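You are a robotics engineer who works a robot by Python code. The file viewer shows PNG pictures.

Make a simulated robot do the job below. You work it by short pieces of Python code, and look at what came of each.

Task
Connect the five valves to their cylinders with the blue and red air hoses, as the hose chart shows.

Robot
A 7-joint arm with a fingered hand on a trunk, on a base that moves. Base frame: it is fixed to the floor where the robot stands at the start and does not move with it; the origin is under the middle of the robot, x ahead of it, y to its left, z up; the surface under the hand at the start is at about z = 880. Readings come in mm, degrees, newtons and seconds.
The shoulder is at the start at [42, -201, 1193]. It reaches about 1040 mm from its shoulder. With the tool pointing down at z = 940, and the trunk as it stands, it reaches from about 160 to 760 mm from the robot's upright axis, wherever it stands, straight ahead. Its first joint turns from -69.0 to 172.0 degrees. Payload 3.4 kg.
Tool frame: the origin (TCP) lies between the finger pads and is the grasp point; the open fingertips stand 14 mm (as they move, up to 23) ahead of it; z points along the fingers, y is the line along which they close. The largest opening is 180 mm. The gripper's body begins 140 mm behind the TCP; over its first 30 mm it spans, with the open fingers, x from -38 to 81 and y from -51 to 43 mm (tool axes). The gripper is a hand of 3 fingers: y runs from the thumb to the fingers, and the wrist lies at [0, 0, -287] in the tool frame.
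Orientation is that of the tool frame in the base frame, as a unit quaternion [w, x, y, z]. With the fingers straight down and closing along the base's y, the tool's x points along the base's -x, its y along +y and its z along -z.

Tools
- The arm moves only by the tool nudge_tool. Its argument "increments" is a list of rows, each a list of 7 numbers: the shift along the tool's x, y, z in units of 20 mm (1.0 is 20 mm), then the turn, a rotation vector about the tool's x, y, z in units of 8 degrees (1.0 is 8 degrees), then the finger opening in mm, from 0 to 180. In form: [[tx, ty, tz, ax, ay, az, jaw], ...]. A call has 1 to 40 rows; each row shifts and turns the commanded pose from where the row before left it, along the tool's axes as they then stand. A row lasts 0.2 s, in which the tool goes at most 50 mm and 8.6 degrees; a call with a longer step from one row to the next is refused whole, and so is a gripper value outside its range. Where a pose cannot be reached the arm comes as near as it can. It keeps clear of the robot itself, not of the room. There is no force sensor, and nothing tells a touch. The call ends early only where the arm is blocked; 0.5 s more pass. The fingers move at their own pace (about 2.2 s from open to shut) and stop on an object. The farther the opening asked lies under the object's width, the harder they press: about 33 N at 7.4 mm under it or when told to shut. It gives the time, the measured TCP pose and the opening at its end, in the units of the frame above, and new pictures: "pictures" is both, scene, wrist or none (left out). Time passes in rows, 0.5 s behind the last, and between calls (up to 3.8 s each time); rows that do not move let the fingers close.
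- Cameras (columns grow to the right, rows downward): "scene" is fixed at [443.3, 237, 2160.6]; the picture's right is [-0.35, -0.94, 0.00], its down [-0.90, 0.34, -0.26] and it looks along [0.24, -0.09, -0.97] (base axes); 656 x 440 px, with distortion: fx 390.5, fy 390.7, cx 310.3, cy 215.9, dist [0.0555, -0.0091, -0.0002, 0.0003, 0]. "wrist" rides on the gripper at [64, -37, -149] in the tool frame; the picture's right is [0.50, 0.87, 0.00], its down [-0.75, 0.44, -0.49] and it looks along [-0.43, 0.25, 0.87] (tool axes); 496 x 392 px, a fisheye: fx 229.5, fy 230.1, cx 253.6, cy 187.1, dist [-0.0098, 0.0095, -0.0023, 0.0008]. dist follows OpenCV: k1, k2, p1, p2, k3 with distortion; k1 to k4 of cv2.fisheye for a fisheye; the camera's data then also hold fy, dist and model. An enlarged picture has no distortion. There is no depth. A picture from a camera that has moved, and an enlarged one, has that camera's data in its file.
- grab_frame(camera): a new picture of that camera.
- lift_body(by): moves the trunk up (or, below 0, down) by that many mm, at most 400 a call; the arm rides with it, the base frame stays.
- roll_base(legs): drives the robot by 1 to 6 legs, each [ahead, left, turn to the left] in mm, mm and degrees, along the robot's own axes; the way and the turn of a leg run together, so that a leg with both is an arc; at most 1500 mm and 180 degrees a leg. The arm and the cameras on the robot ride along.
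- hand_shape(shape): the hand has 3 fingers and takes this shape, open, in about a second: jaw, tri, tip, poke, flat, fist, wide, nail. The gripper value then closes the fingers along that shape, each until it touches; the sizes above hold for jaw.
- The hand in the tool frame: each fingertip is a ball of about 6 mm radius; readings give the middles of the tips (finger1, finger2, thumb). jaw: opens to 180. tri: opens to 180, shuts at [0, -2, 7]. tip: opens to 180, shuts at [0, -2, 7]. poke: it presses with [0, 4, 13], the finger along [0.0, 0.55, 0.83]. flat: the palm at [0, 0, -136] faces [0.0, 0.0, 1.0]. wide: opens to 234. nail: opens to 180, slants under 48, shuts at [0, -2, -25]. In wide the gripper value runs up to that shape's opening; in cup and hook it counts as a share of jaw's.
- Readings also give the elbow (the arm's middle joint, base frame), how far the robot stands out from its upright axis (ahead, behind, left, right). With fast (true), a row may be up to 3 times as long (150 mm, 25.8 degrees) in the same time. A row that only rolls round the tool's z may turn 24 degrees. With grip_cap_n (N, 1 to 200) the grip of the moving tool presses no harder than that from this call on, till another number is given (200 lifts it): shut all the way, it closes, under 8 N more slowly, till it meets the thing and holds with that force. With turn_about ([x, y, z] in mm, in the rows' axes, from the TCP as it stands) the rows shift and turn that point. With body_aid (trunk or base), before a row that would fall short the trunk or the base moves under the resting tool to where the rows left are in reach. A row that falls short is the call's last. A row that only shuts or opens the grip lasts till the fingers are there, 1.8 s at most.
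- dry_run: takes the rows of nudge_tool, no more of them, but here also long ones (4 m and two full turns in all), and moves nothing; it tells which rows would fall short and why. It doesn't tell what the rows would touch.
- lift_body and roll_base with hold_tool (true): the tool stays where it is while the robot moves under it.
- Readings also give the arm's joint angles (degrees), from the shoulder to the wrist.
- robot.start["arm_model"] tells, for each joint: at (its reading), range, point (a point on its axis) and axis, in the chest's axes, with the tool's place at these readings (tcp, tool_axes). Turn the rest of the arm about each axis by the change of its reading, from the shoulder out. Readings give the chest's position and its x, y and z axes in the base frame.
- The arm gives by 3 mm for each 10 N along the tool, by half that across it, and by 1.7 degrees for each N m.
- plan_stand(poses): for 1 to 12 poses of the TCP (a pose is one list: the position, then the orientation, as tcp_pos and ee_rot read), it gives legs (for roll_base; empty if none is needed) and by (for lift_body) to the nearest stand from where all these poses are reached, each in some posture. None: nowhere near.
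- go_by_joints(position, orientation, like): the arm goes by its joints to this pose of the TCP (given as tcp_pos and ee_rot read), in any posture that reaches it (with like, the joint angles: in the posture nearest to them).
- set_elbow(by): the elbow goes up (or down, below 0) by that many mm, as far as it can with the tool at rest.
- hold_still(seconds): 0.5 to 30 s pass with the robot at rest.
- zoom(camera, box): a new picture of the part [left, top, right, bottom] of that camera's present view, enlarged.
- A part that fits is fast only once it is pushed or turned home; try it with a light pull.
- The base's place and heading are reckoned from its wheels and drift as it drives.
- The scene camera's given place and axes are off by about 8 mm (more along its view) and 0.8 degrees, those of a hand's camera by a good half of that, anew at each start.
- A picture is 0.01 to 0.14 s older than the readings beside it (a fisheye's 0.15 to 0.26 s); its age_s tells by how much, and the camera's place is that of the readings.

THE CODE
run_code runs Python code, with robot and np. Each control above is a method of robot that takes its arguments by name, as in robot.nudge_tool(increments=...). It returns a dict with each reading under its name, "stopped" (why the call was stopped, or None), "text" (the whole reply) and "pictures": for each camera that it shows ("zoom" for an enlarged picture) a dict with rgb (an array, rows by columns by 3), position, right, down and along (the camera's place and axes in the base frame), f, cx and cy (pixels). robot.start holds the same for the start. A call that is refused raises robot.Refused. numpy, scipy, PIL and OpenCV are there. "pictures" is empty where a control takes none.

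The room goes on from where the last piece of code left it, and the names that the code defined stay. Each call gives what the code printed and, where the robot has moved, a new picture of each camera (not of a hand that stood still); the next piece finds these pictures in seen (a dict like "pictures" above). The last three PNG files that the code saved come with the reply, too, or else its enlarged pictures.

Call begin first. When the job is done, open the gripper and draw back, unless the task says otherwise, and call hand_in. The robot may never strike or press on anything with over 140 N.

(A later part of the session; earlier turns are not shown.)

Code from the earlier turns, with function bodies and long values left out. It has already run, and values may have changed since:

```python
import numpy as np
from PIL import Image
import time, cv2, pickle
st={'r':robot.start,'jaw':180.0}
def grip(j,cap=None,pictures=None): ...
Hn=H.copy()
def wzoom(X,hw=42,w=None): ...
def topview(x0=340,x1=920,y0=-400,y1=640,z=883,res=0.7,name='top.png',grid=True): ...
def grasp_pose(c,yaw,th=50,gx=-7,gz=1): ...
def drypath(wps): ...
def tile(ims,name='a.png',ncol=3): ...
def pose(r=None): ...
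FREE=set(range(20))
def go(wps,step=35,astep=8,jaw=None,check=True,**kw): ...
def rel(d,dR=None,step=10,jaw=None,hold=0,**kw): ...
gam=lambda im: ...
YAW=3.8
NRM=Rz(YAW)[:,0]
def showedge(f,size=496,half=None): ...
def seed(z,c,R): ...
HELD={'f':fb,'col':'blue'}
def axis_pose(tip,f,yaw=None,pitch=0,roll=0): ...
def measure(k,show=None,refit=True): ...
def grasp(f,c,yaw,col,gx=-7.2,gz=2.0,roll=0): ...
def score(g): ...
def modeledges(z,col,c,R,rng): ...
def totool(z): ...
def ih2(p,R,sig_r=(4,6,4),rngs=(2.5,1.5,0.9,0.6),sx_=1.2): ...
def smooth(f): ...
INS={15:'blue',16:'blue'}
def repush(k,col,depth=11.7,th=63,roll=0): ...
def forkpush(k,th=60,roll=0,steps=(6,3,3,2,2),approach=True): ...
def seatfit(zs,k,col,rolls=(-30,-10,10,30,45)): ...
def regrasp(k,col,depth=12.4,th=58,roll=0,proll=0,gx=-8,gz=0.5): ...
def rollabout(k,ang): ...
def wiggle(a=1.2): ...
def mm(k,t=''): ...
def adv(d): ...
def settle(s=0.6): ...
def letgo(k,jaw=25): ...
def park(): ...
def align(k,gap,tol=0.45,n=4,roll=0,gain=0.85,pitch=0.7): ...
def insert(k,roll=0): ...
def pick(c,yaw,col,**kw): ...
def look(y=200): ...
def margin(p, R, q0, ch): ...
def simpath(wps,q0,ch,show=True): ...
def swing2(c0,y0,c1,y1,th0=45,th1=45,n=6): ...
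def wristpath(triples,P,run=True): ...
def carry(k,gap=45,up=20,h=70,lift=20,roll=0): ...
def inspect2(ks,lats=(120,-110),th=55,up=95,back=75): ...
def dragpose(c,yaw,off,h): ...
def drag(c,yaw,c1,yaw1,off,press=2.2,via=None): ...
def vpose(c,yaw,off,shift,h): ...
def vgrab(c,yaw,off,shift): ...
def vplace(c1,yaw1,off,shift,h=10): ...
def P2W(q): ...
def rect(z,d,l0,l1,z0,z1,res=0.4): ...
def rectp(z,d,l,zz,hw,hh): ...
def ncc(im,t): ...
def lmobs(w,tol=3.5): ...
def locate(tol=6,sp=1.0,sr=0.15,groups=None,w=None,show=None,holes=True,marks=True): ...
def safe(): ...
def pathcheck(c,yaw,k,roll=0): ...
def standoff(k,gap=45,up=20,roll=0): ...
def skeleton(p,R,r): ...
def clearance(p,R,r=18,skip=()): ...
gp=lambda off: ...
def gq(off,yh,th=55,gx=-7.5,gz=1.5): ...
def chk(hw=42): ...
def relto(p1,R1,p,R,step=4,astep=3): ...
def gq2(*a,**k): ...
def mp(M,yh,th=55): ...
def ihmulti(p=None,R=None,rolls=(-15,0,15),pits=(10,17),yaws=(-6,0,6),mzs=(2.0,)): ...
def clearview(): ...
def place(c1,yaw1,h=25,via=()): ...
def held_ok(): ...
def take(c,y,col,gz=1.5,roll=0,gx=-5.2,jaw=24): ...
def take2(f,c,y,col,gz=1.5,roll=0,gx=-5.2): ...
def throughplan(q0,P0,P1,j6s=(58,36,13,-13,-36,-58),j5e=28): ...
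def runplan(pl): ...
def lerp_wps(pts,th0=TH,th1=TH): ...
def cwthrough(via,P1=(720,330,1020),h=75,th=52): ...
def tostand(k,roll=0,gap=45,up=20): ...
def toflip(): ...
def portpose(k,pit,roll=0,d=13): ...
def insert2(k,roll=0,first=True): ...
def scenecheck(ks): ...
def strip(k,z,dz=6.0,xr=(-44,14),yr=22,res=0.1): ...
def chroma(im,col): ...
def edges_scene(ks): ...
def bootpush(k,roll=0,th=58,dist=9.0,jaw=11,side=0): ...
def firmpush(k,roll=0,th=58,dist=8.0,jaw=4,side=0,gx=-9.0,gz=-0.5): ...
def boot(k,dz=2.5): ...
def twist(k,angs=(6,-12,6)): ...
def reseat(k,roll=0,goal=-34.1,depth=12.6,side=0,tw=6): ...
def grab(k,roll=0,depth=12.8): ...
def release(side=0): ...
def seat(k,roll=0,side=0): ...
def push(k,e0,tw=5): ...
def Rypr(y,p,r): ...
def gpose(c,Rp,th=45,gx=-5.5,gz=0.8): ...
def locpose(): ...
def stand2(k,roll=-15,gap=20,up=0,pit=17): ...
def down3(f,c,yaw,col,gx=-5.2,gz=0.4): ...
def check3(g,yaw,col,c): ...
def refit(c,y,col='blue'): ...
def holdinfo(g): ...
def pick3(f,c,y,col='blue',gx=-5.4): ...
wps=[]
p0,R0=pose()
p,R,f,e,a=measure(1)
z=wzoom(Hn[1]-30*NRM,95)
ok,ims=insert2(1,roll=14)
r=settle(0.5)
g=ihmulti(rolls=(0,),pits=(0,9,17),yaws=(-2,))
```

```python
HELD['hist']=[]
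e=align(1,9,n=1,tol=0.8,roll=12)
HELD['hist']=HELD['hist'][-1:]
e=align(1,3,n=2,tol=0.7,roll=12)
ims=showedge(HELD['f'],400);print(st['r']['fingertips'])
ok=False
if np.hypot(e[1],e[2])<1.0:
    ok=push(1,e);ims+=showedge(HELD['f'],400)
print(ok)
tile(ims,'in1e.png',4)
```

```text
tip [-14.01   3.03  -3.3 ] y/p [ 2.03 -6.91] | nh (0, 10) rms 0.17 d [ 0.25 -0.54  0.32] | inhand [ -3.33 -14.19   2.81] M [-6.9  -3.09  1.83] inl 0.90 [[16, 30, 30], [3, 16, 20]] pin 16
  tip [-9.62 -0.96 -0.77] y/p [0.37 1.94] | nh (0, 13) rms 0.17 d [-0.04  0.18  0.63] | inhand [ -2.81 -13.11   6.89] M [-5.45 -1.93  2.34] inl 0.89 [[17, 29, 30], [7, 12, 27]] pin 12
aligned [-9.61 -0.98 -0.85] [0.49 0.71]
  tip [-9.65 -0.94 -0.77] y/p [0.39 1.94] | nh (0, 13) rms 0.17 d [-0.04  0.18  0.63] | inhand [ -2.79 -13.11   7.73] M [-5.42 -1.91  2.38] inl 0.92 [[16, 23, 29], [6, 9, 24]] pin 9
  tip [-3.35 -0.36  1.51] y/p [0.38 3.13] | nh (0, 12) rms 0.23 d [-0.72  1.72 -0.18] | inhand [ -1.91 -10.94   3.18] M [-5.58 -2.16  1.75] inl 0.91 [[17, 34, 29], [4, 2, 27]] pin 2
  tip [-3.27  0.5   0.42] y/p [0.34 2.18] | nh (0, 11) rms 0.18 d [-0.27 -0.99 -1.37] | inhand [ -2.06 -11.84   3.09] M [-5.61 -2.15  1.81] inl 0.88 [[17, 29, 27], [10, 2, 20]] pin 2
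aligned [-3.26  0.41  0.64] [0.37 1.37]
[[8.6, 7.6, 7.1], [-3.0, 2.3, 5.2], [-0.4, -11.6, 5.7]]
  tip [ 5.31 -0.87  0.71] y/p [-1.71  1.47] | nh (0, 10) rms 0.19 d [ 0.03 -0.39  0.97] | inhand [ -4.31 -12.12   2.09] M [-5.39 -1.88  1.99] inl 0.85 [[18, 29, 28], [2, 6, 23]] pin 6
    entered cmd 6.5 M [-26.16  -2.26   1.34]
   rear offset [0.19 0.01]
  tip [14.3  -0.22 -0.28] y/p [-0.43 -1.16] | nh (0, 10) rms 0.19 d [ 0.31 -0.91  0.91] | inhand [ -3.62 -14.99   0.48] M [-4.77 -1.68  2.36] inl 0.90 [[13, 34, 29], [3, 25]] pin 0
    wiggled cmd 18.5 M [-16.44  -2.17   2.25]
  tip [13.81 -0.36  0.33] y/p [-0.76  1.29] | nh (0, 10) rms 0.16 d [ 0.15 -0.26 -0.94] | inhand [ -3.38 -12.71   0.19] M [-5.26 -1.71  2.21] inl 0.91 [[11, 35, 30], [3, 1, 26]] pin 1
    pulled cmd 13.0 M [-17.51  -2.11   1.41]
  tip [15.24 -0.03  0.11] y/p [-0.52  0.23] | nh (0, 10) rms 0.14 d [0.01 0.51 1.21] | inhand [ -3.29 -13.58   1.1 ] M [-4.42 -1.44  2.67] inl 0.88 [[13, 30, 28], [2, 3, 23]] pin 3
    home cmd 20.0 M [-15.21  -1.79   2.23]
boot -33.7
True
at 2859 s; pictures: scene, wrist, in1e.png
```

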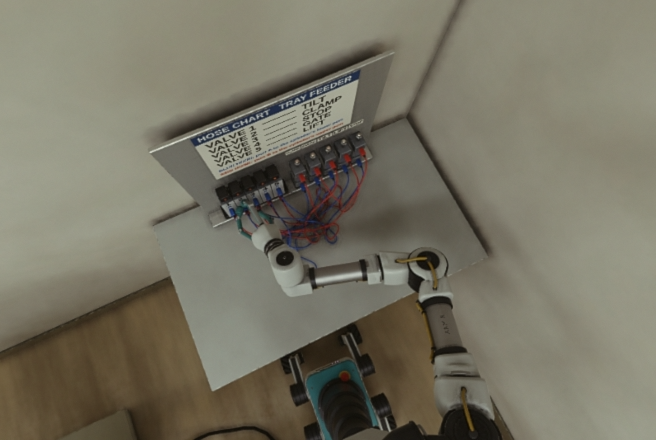

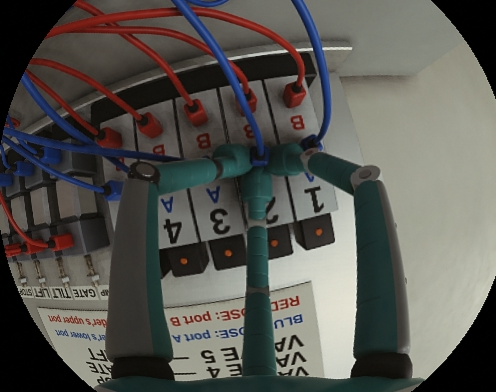

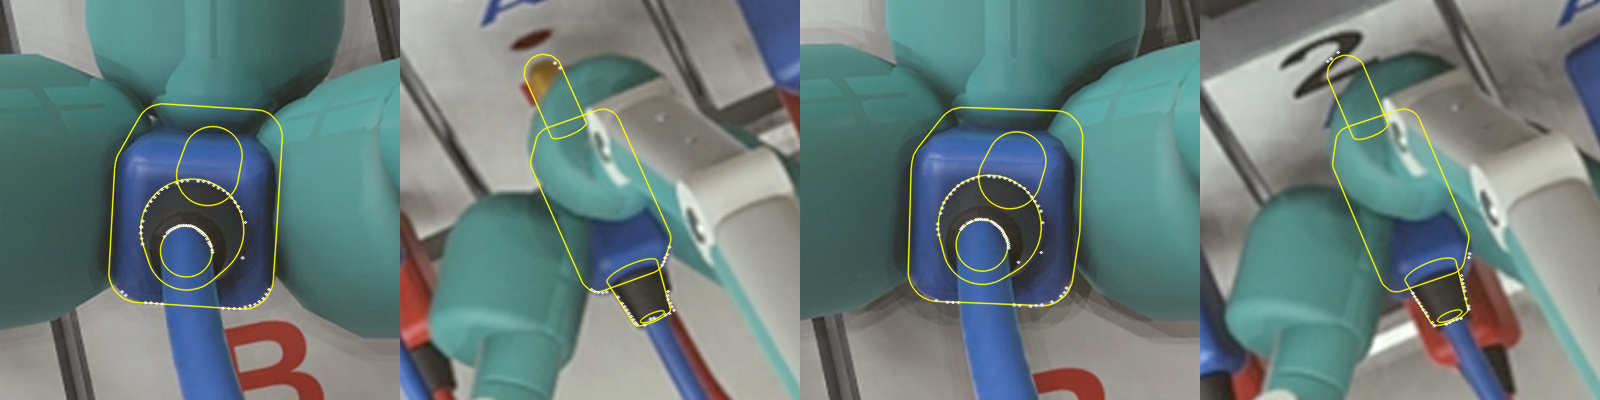

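```python
grip(24,cap=40);settle(0.5);rel(-10*NRM+[0,0,6],step=4);rel(-10*NRM+[0,0,14],step=6);rel(-35*NRM+[0,0,50],step=15);settle(0.6);FREE.discard(1);INS[1]='blue'
go([grasp_pose([750,400,1075],12,48),grasp_pose([740,500,1070],20,45)],step=25,jaw=24);st['yaw']=20;settle(0.8)
ims=edges_scene(range(20))
tile([cv2.resize(i,None,fx=0.66,fy=0.66,interpolation=cv2.INTER_AREA) for i in ims],'final_edges.png',10)
im=topview(520,930,-180,450,res=0.45,name='final_top.png')
```

```text
1A front edge -1.6 boot end -33.9 y -0.6
2A front edge -1.7 boot end -33.7 y 0.1
3A front edge -1.7 boot end -34.3 y -0.5
4A front edge -1.4 boot end -33.7 y 0.2
5A front edge -1.3 boot end -33.8 y -0.0
1B front edge 3.9 boot end -34.2 y -2.2
2B front edge 3.9 boot end -34.7 y -2.8
3B front edge 3.9 boot end -33.7 y 0.3
4B front edge 3.9 boot end -34.2 y 1.4
5B front edge 3.9 boot end -34.3 y 0.5
CLAMP_U front edge -1.7 boot end -33.8 y 0.9
GATE_U front edge -1.9 boot end -34.1 y 0.9
TILT_U front edge -1.6 boot end -34.0 y 1.2
LIFT_U front edge -1.9 boot end -34.3 y 1.3
STOP_U front edge -1.8 boot end -34.3 y 1.7
CLAMP_L front edge -2.1 boot end -34.1 y 1.2
GATE_L front edge -1.9 boot end -34.1 y 1.2
TILT_L front edge -1.9 boot end -34.0 y 0.8
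LIFT_L front edge -2.1 boot end -34.2 y 2.4
STOP_L front edge -2.2 boot end -34.2 y 1.5
at 2868 s; pictures: scene, wrist, final_edges.png, final_top.png
```

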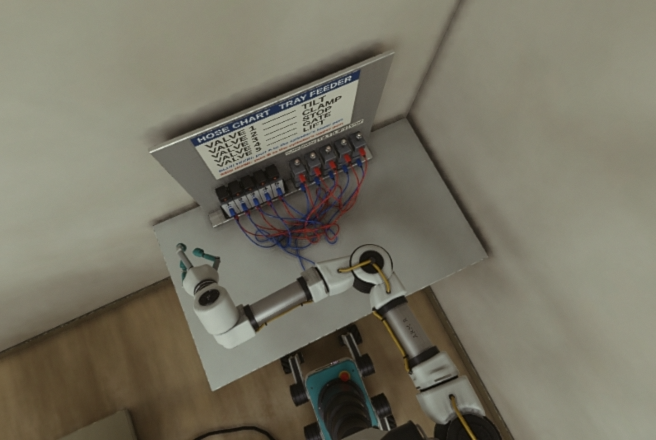

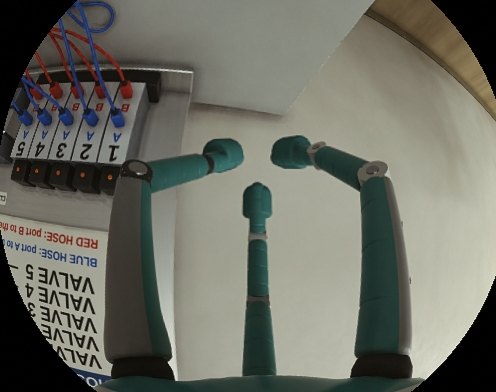

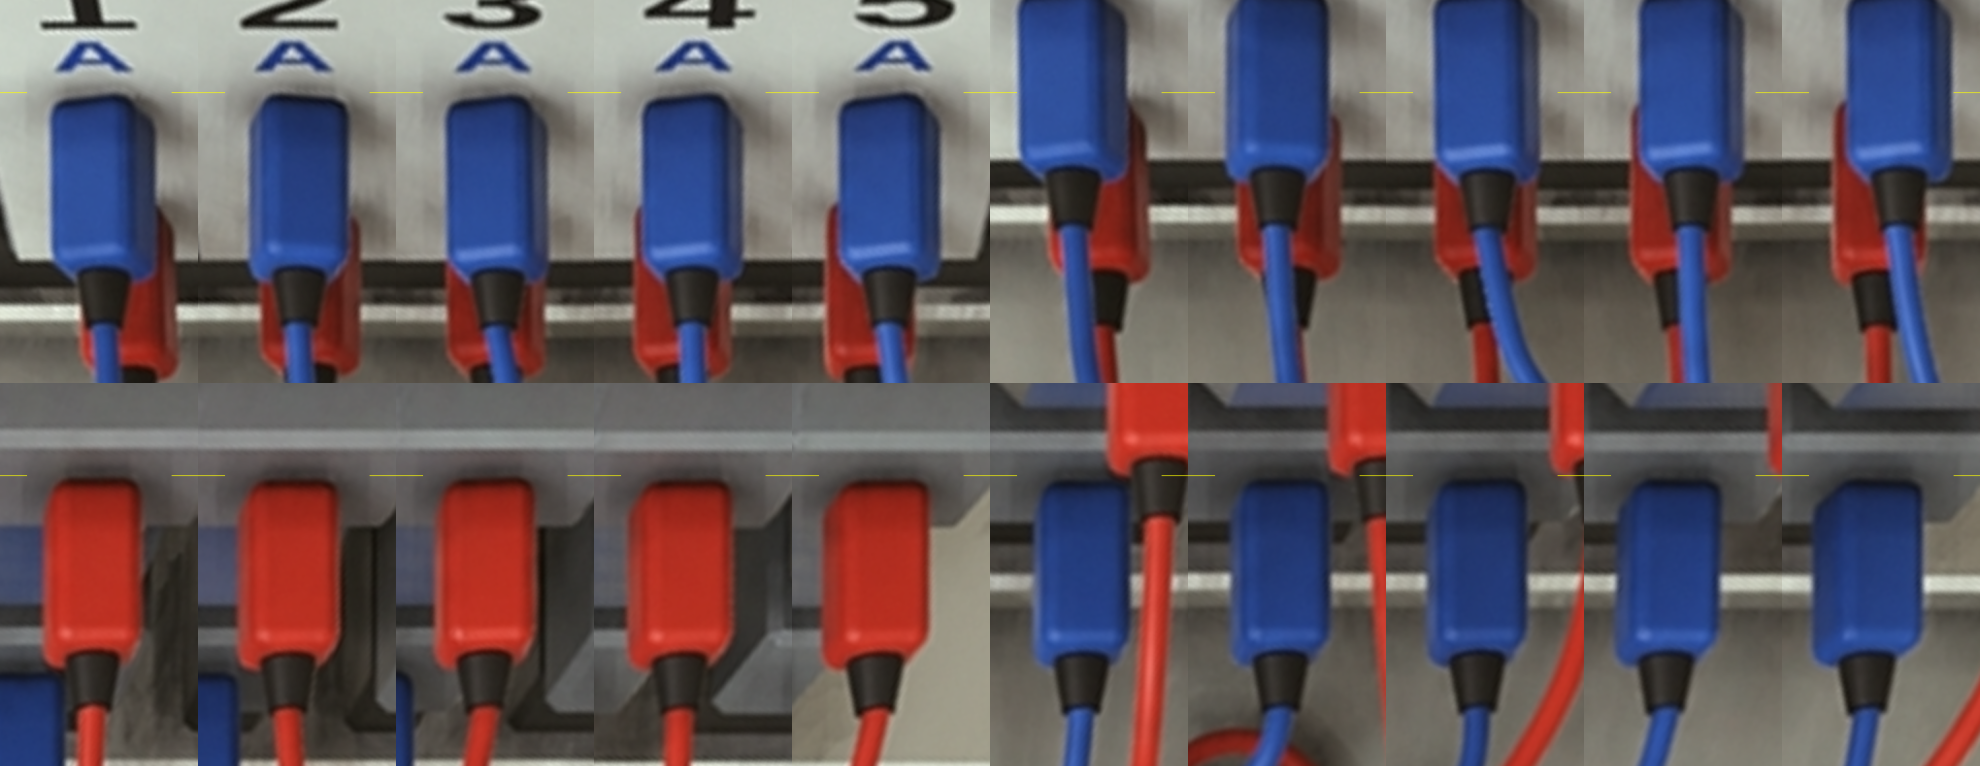

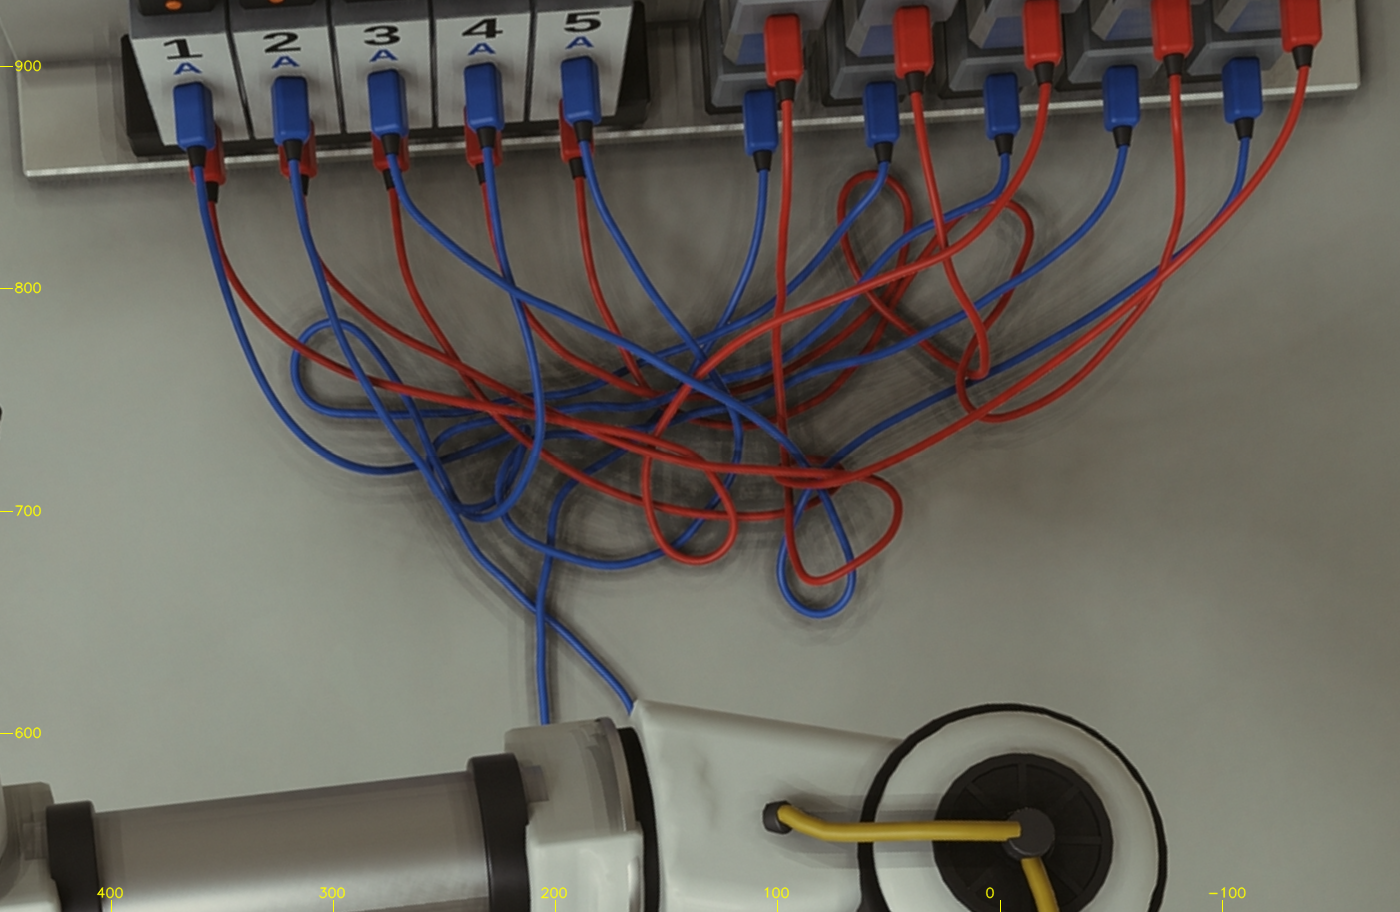

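```python
w=[grasp_pose([800,470,1010],-25,50),grasp_pose([850,455,985],-55,55)]
print(drypath(w))
for p_,R_ in w: print(clearance(p_,R_,18), (p_+R_@[64,-37,-149]).round(0),(p_+R_@[0,0,-287]).round(0))
```

```text
would fall short: row 3, 4 (row 3: joint 2 at its end (1 is at the shoulder); short by 32.0 mm and 17.0 degrees; no clear posture reaches the last pose from here; it does with the base 141.0 mm ahead and 141.0 to the left; with body_aid the robot looks for a place from which the rows are in reach)
('1A', np.float64(101.4), 'face', np.float64(29.5)) [ 647.  541. 1060.] [ 594.  566. 1206.]
('1A', np.float64(80.4), 'face', np.float64(-23.6)) [ 751.  597. 1021.] [ 710.  654. 1161.]
at 2868 s; pictures: scene, wrist
```

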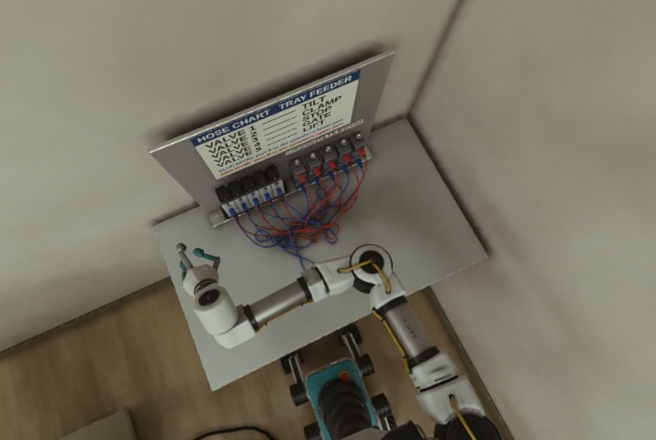

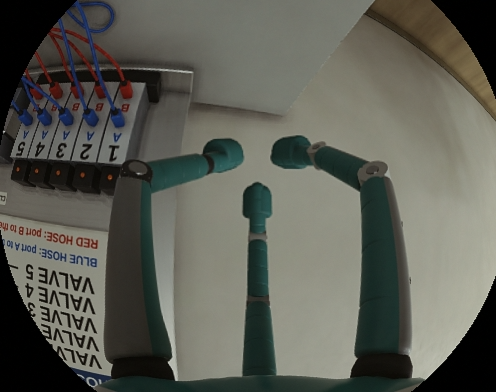

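```python
w=[grasp_pose([790,515,1030],10,45),grasp_pose([835,520,1000],YAW,42)]
print(drypath(w));go(w,step=20);st['yaw']=YAW;settle(0.8)
zs_=[wzoom(Hn[ks]-10*NRM,42) for ks in ([0,5],[1,6],[2,7,3,8])]
tile([gam(z['rgb'][::-1,::-1]) for z in zs_],'side_final.png')
```

```text
every row is in reach
at 2871 s; pictures: scene, wrist, side_final.png
```

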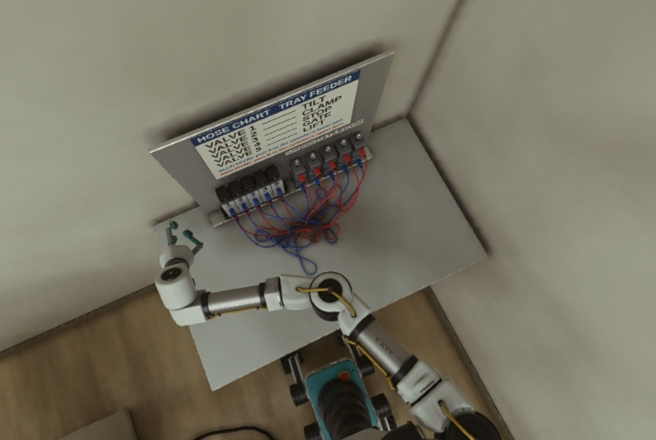

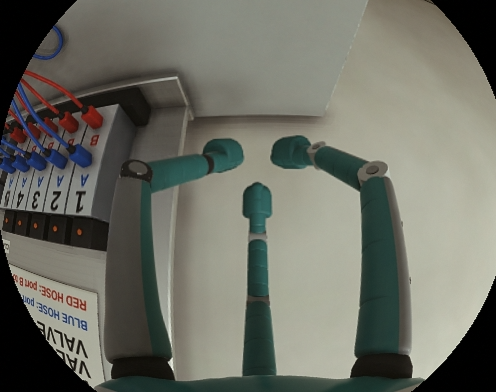

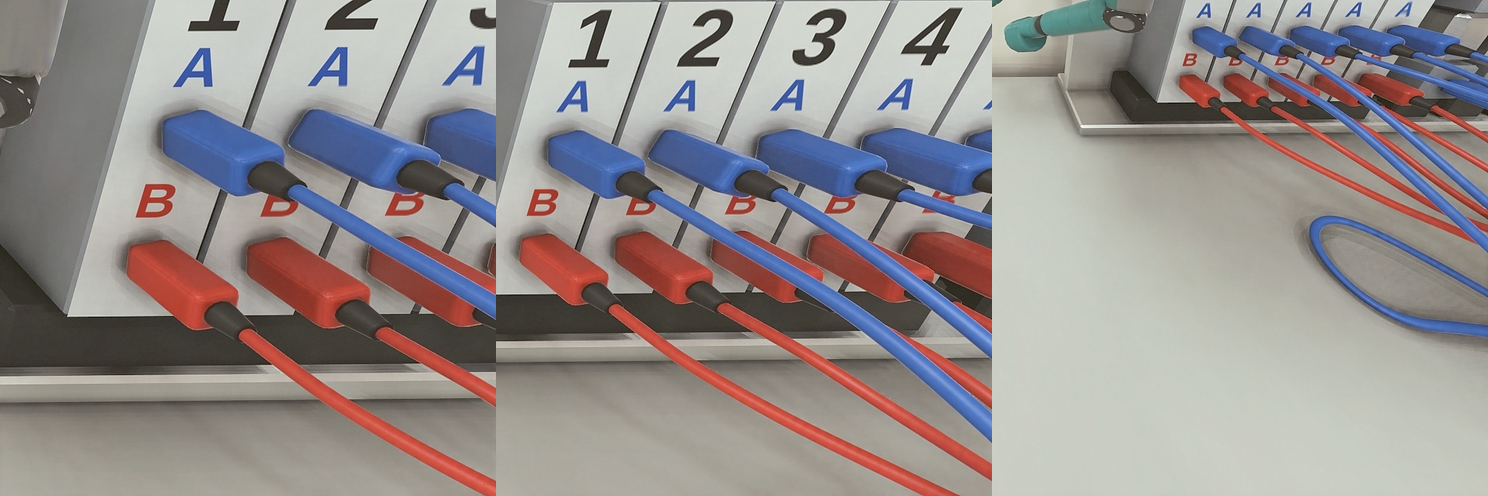

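```python
go([grasp_pose([780,500,1070],YAW,50)],step=20)
res_=inspect2([0,1,5,6],lats=(110,-70))
go([grasp_pose([750,400,1090],12,48),grasp_pose([740,500,1070],20,45)],step=25,jaw=24);st['yaw']=20;settle(0.8)
z=robot.zoom(camera='scene',box=[170,50,410,210])['pictures']['zoom']
Image.fromarray(gam(z['rgb'])).resize((1312,880),Image.LANCZOS).save('chart_final.png')
```

```text
view 110 (0, 2) [ 0.13  0.29 -0.31] [78.2, 2.0, -91.7, 99.2, 22.2, -92.9, 32.3]
view -70 (0, 10) [-0.27 -0.38 -0.24] [76.5, 27.4, -89.0, 118.1, 21.2, -88.0, 27.3]
1A tip [13.55  0.03 -0.92] centre [-12.44  -0.08  -0.45] [  0.23  -1.04 -21.41] 0.92 141 [[0.1, 0.0, 0.1], [-0.1, -0.0, -0.1]]
2A tip [13.33 -0.31 -0.94] centre [-12.66   0.    -0.34] [-0.68 -1.34 17.79] 0.9 138 [[0.1, 0.1, 0.1], [-0.1, -0.1, -0.1]]
1B tip [12.84 -0.28 -1.15] centre [-13.14  -0.78  -0.34] [  1.11  -1.78 -13.4 ] 0.9 127 [[0.1, 0.0, 0.1], [-0.1, -0.0, -0.1]]
2B tip [13.04  0.54 -1.01] centre [-12.95   0.38  -0.36] [  0.34  -1.42 -15.46] 0.96 131 [[0.1, 0.0, 0.2], [-0.1, -0.0, -0.2]]
at 2881 s; pictures: scene, wrist, chart_final.png
```

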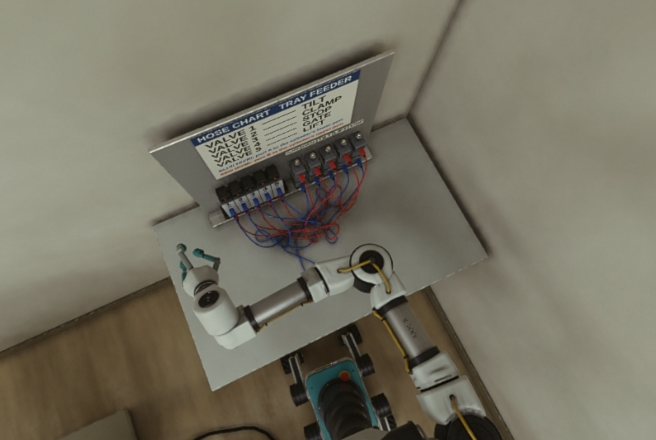

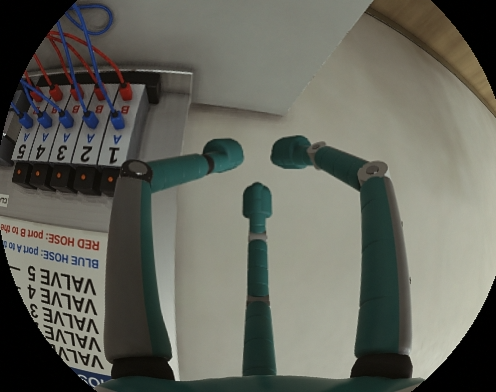

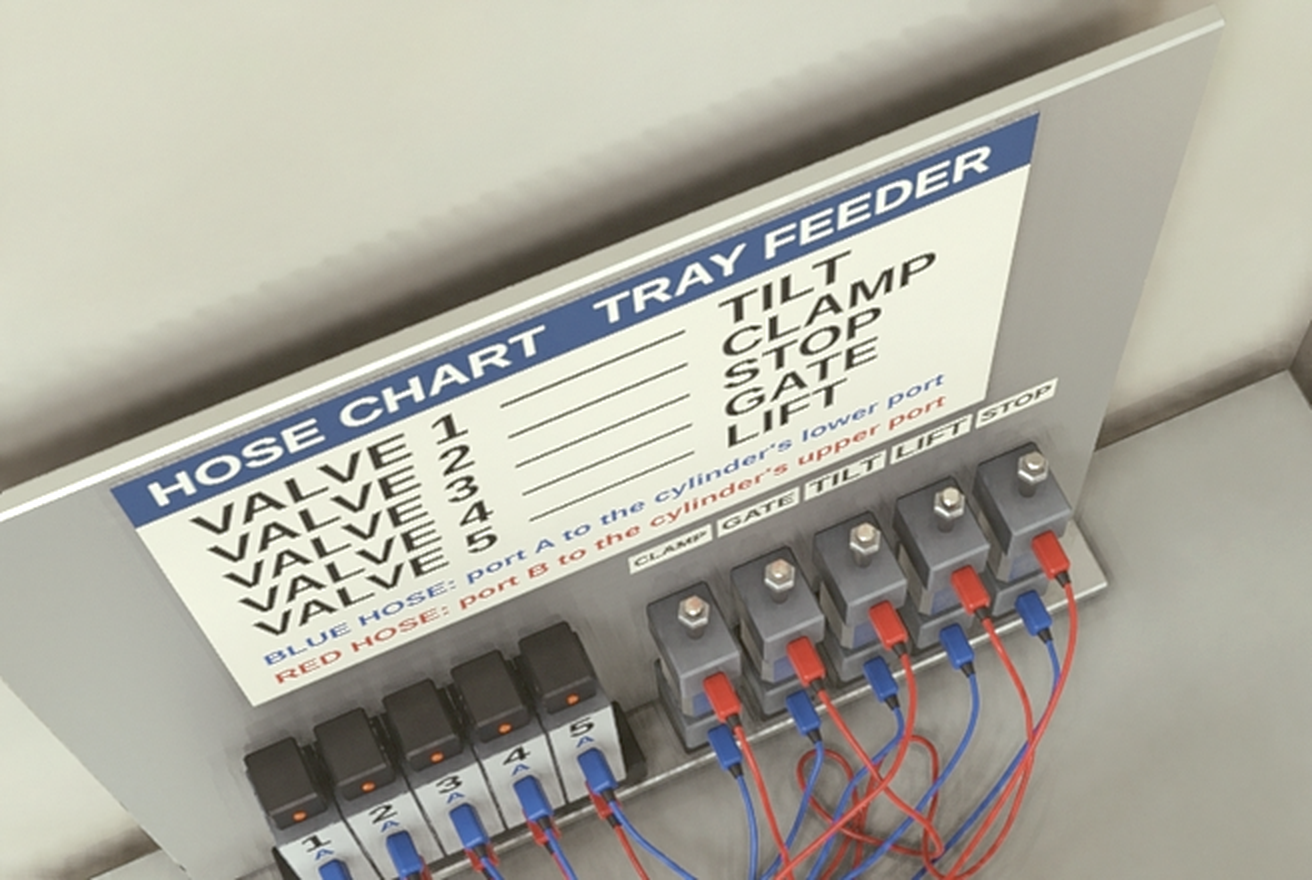

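```python
w=[grasp_pose([600,480,1110],35,35)]
print(drypath(w));go(w,step=20);st['yaw']=35
grip(120,cap=200);r=settle(20);print(r['tcp_pos'],r['grip_width'],r['elbow'])
ims=edges_scene(range(20))
im=topview(540,930,-180,450,res=0.45,name='final_top2.png')
```

```text
every row is in reach
[596.3, 480.4, 1120.7] 120.5 [511.3, 39.5, 1254.8]
1A front edge -1.6 boot end -33.9 y -0.5
2A front edge -1.7 boot end -33.7 y 0.1
3A front edge -1.7 boot end -34.3 y -0.5
4A front edge -1.4 boot end -33.7 y 0.2
5A front edge -1.4 boot end -33.8 y -0.0
1B front edge 3.9 boot end -34.3 y -2.2
2B front edge 3.9 boot end -34.8 y -2.8
3B front edge 3.9 boot end -33.8 y 0.3
4B front edge 3.9 boot end -34.2 y 1.4
5B front edge 3.9 boot end -34.3 y 0.4
CLAMP_U front edge -1.7 boot end -33.8 y 0.9
GATE_U front edge -1.9 boot end -34.1 y 0.9
TILT_U front edge -1.7 boot end -34.0 y 1.2
LIFT_U front edge -1.9 boot end -34.3 y 1.3
STOP_U front edge -1.9 boot end -34.3 y 1.7
CLAMP_L front edge -2.1 boot end -34.2 y 1.2
GATE_L front edge -1.8 boot end -34.1 y 1.2
TILT_L front edge -1.9 boot end -34.0 y 0.8
LIFT_L front edge -2.1 boot end -34.2 y 2.4
STOP_L front edge -2.2 boot end -34.2 y 1.5
at 2905 s; pictures: scene, wrist, final_top2.png
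```

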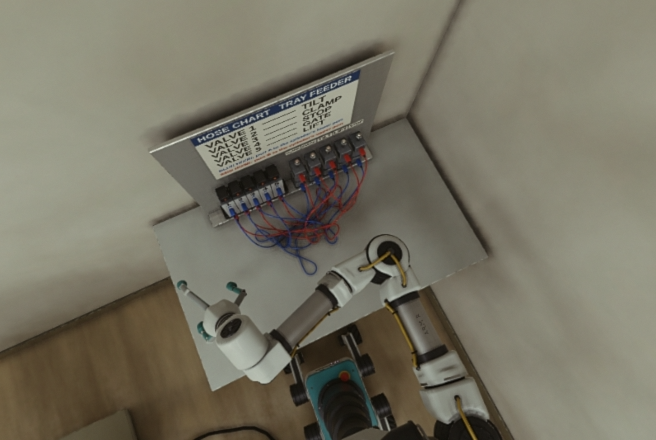

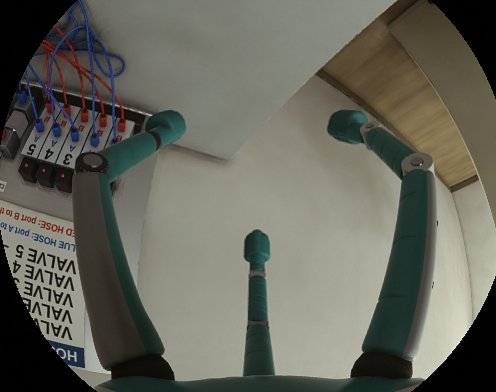

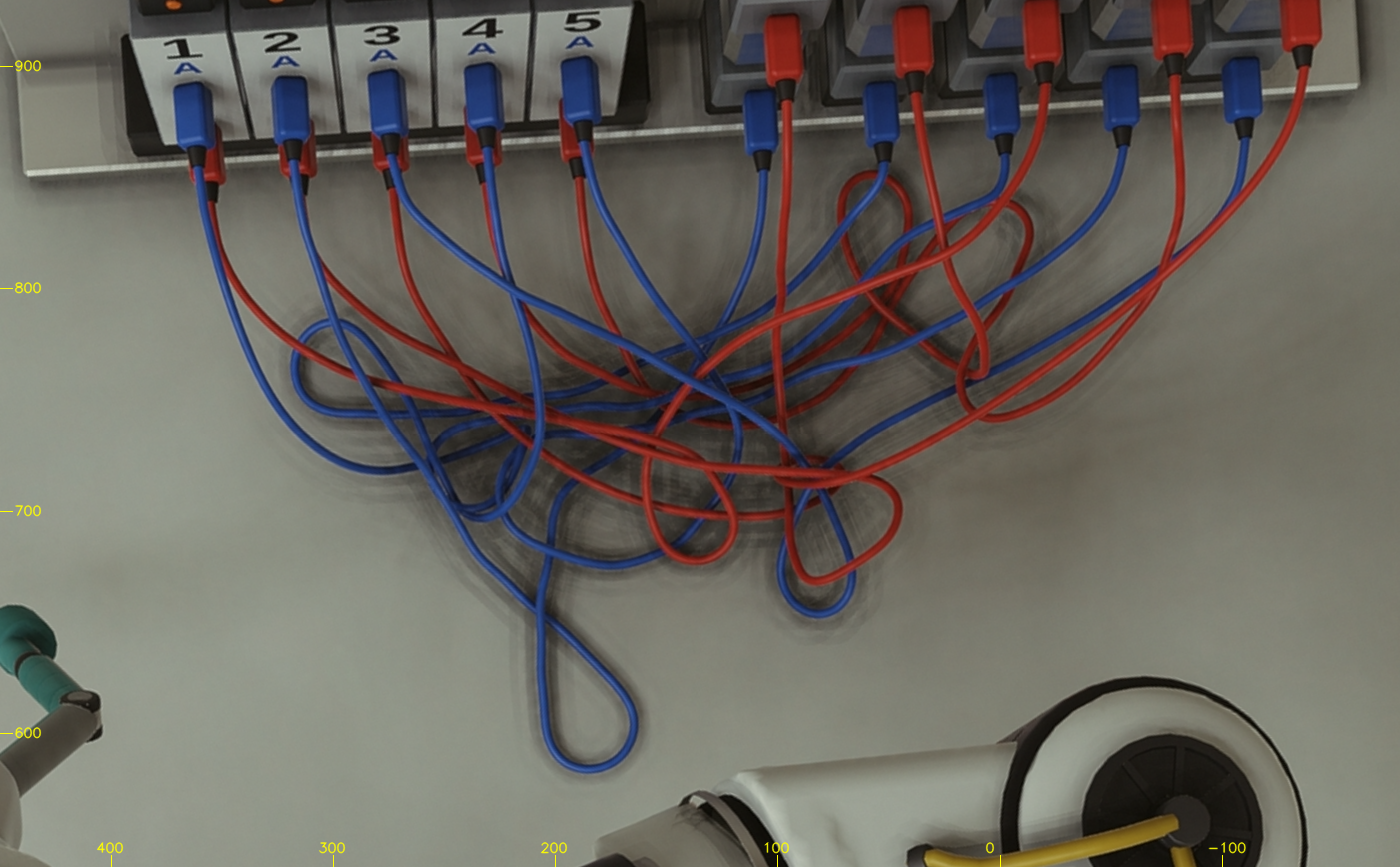

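Request:
hand_in()

```text
Handed in.
```

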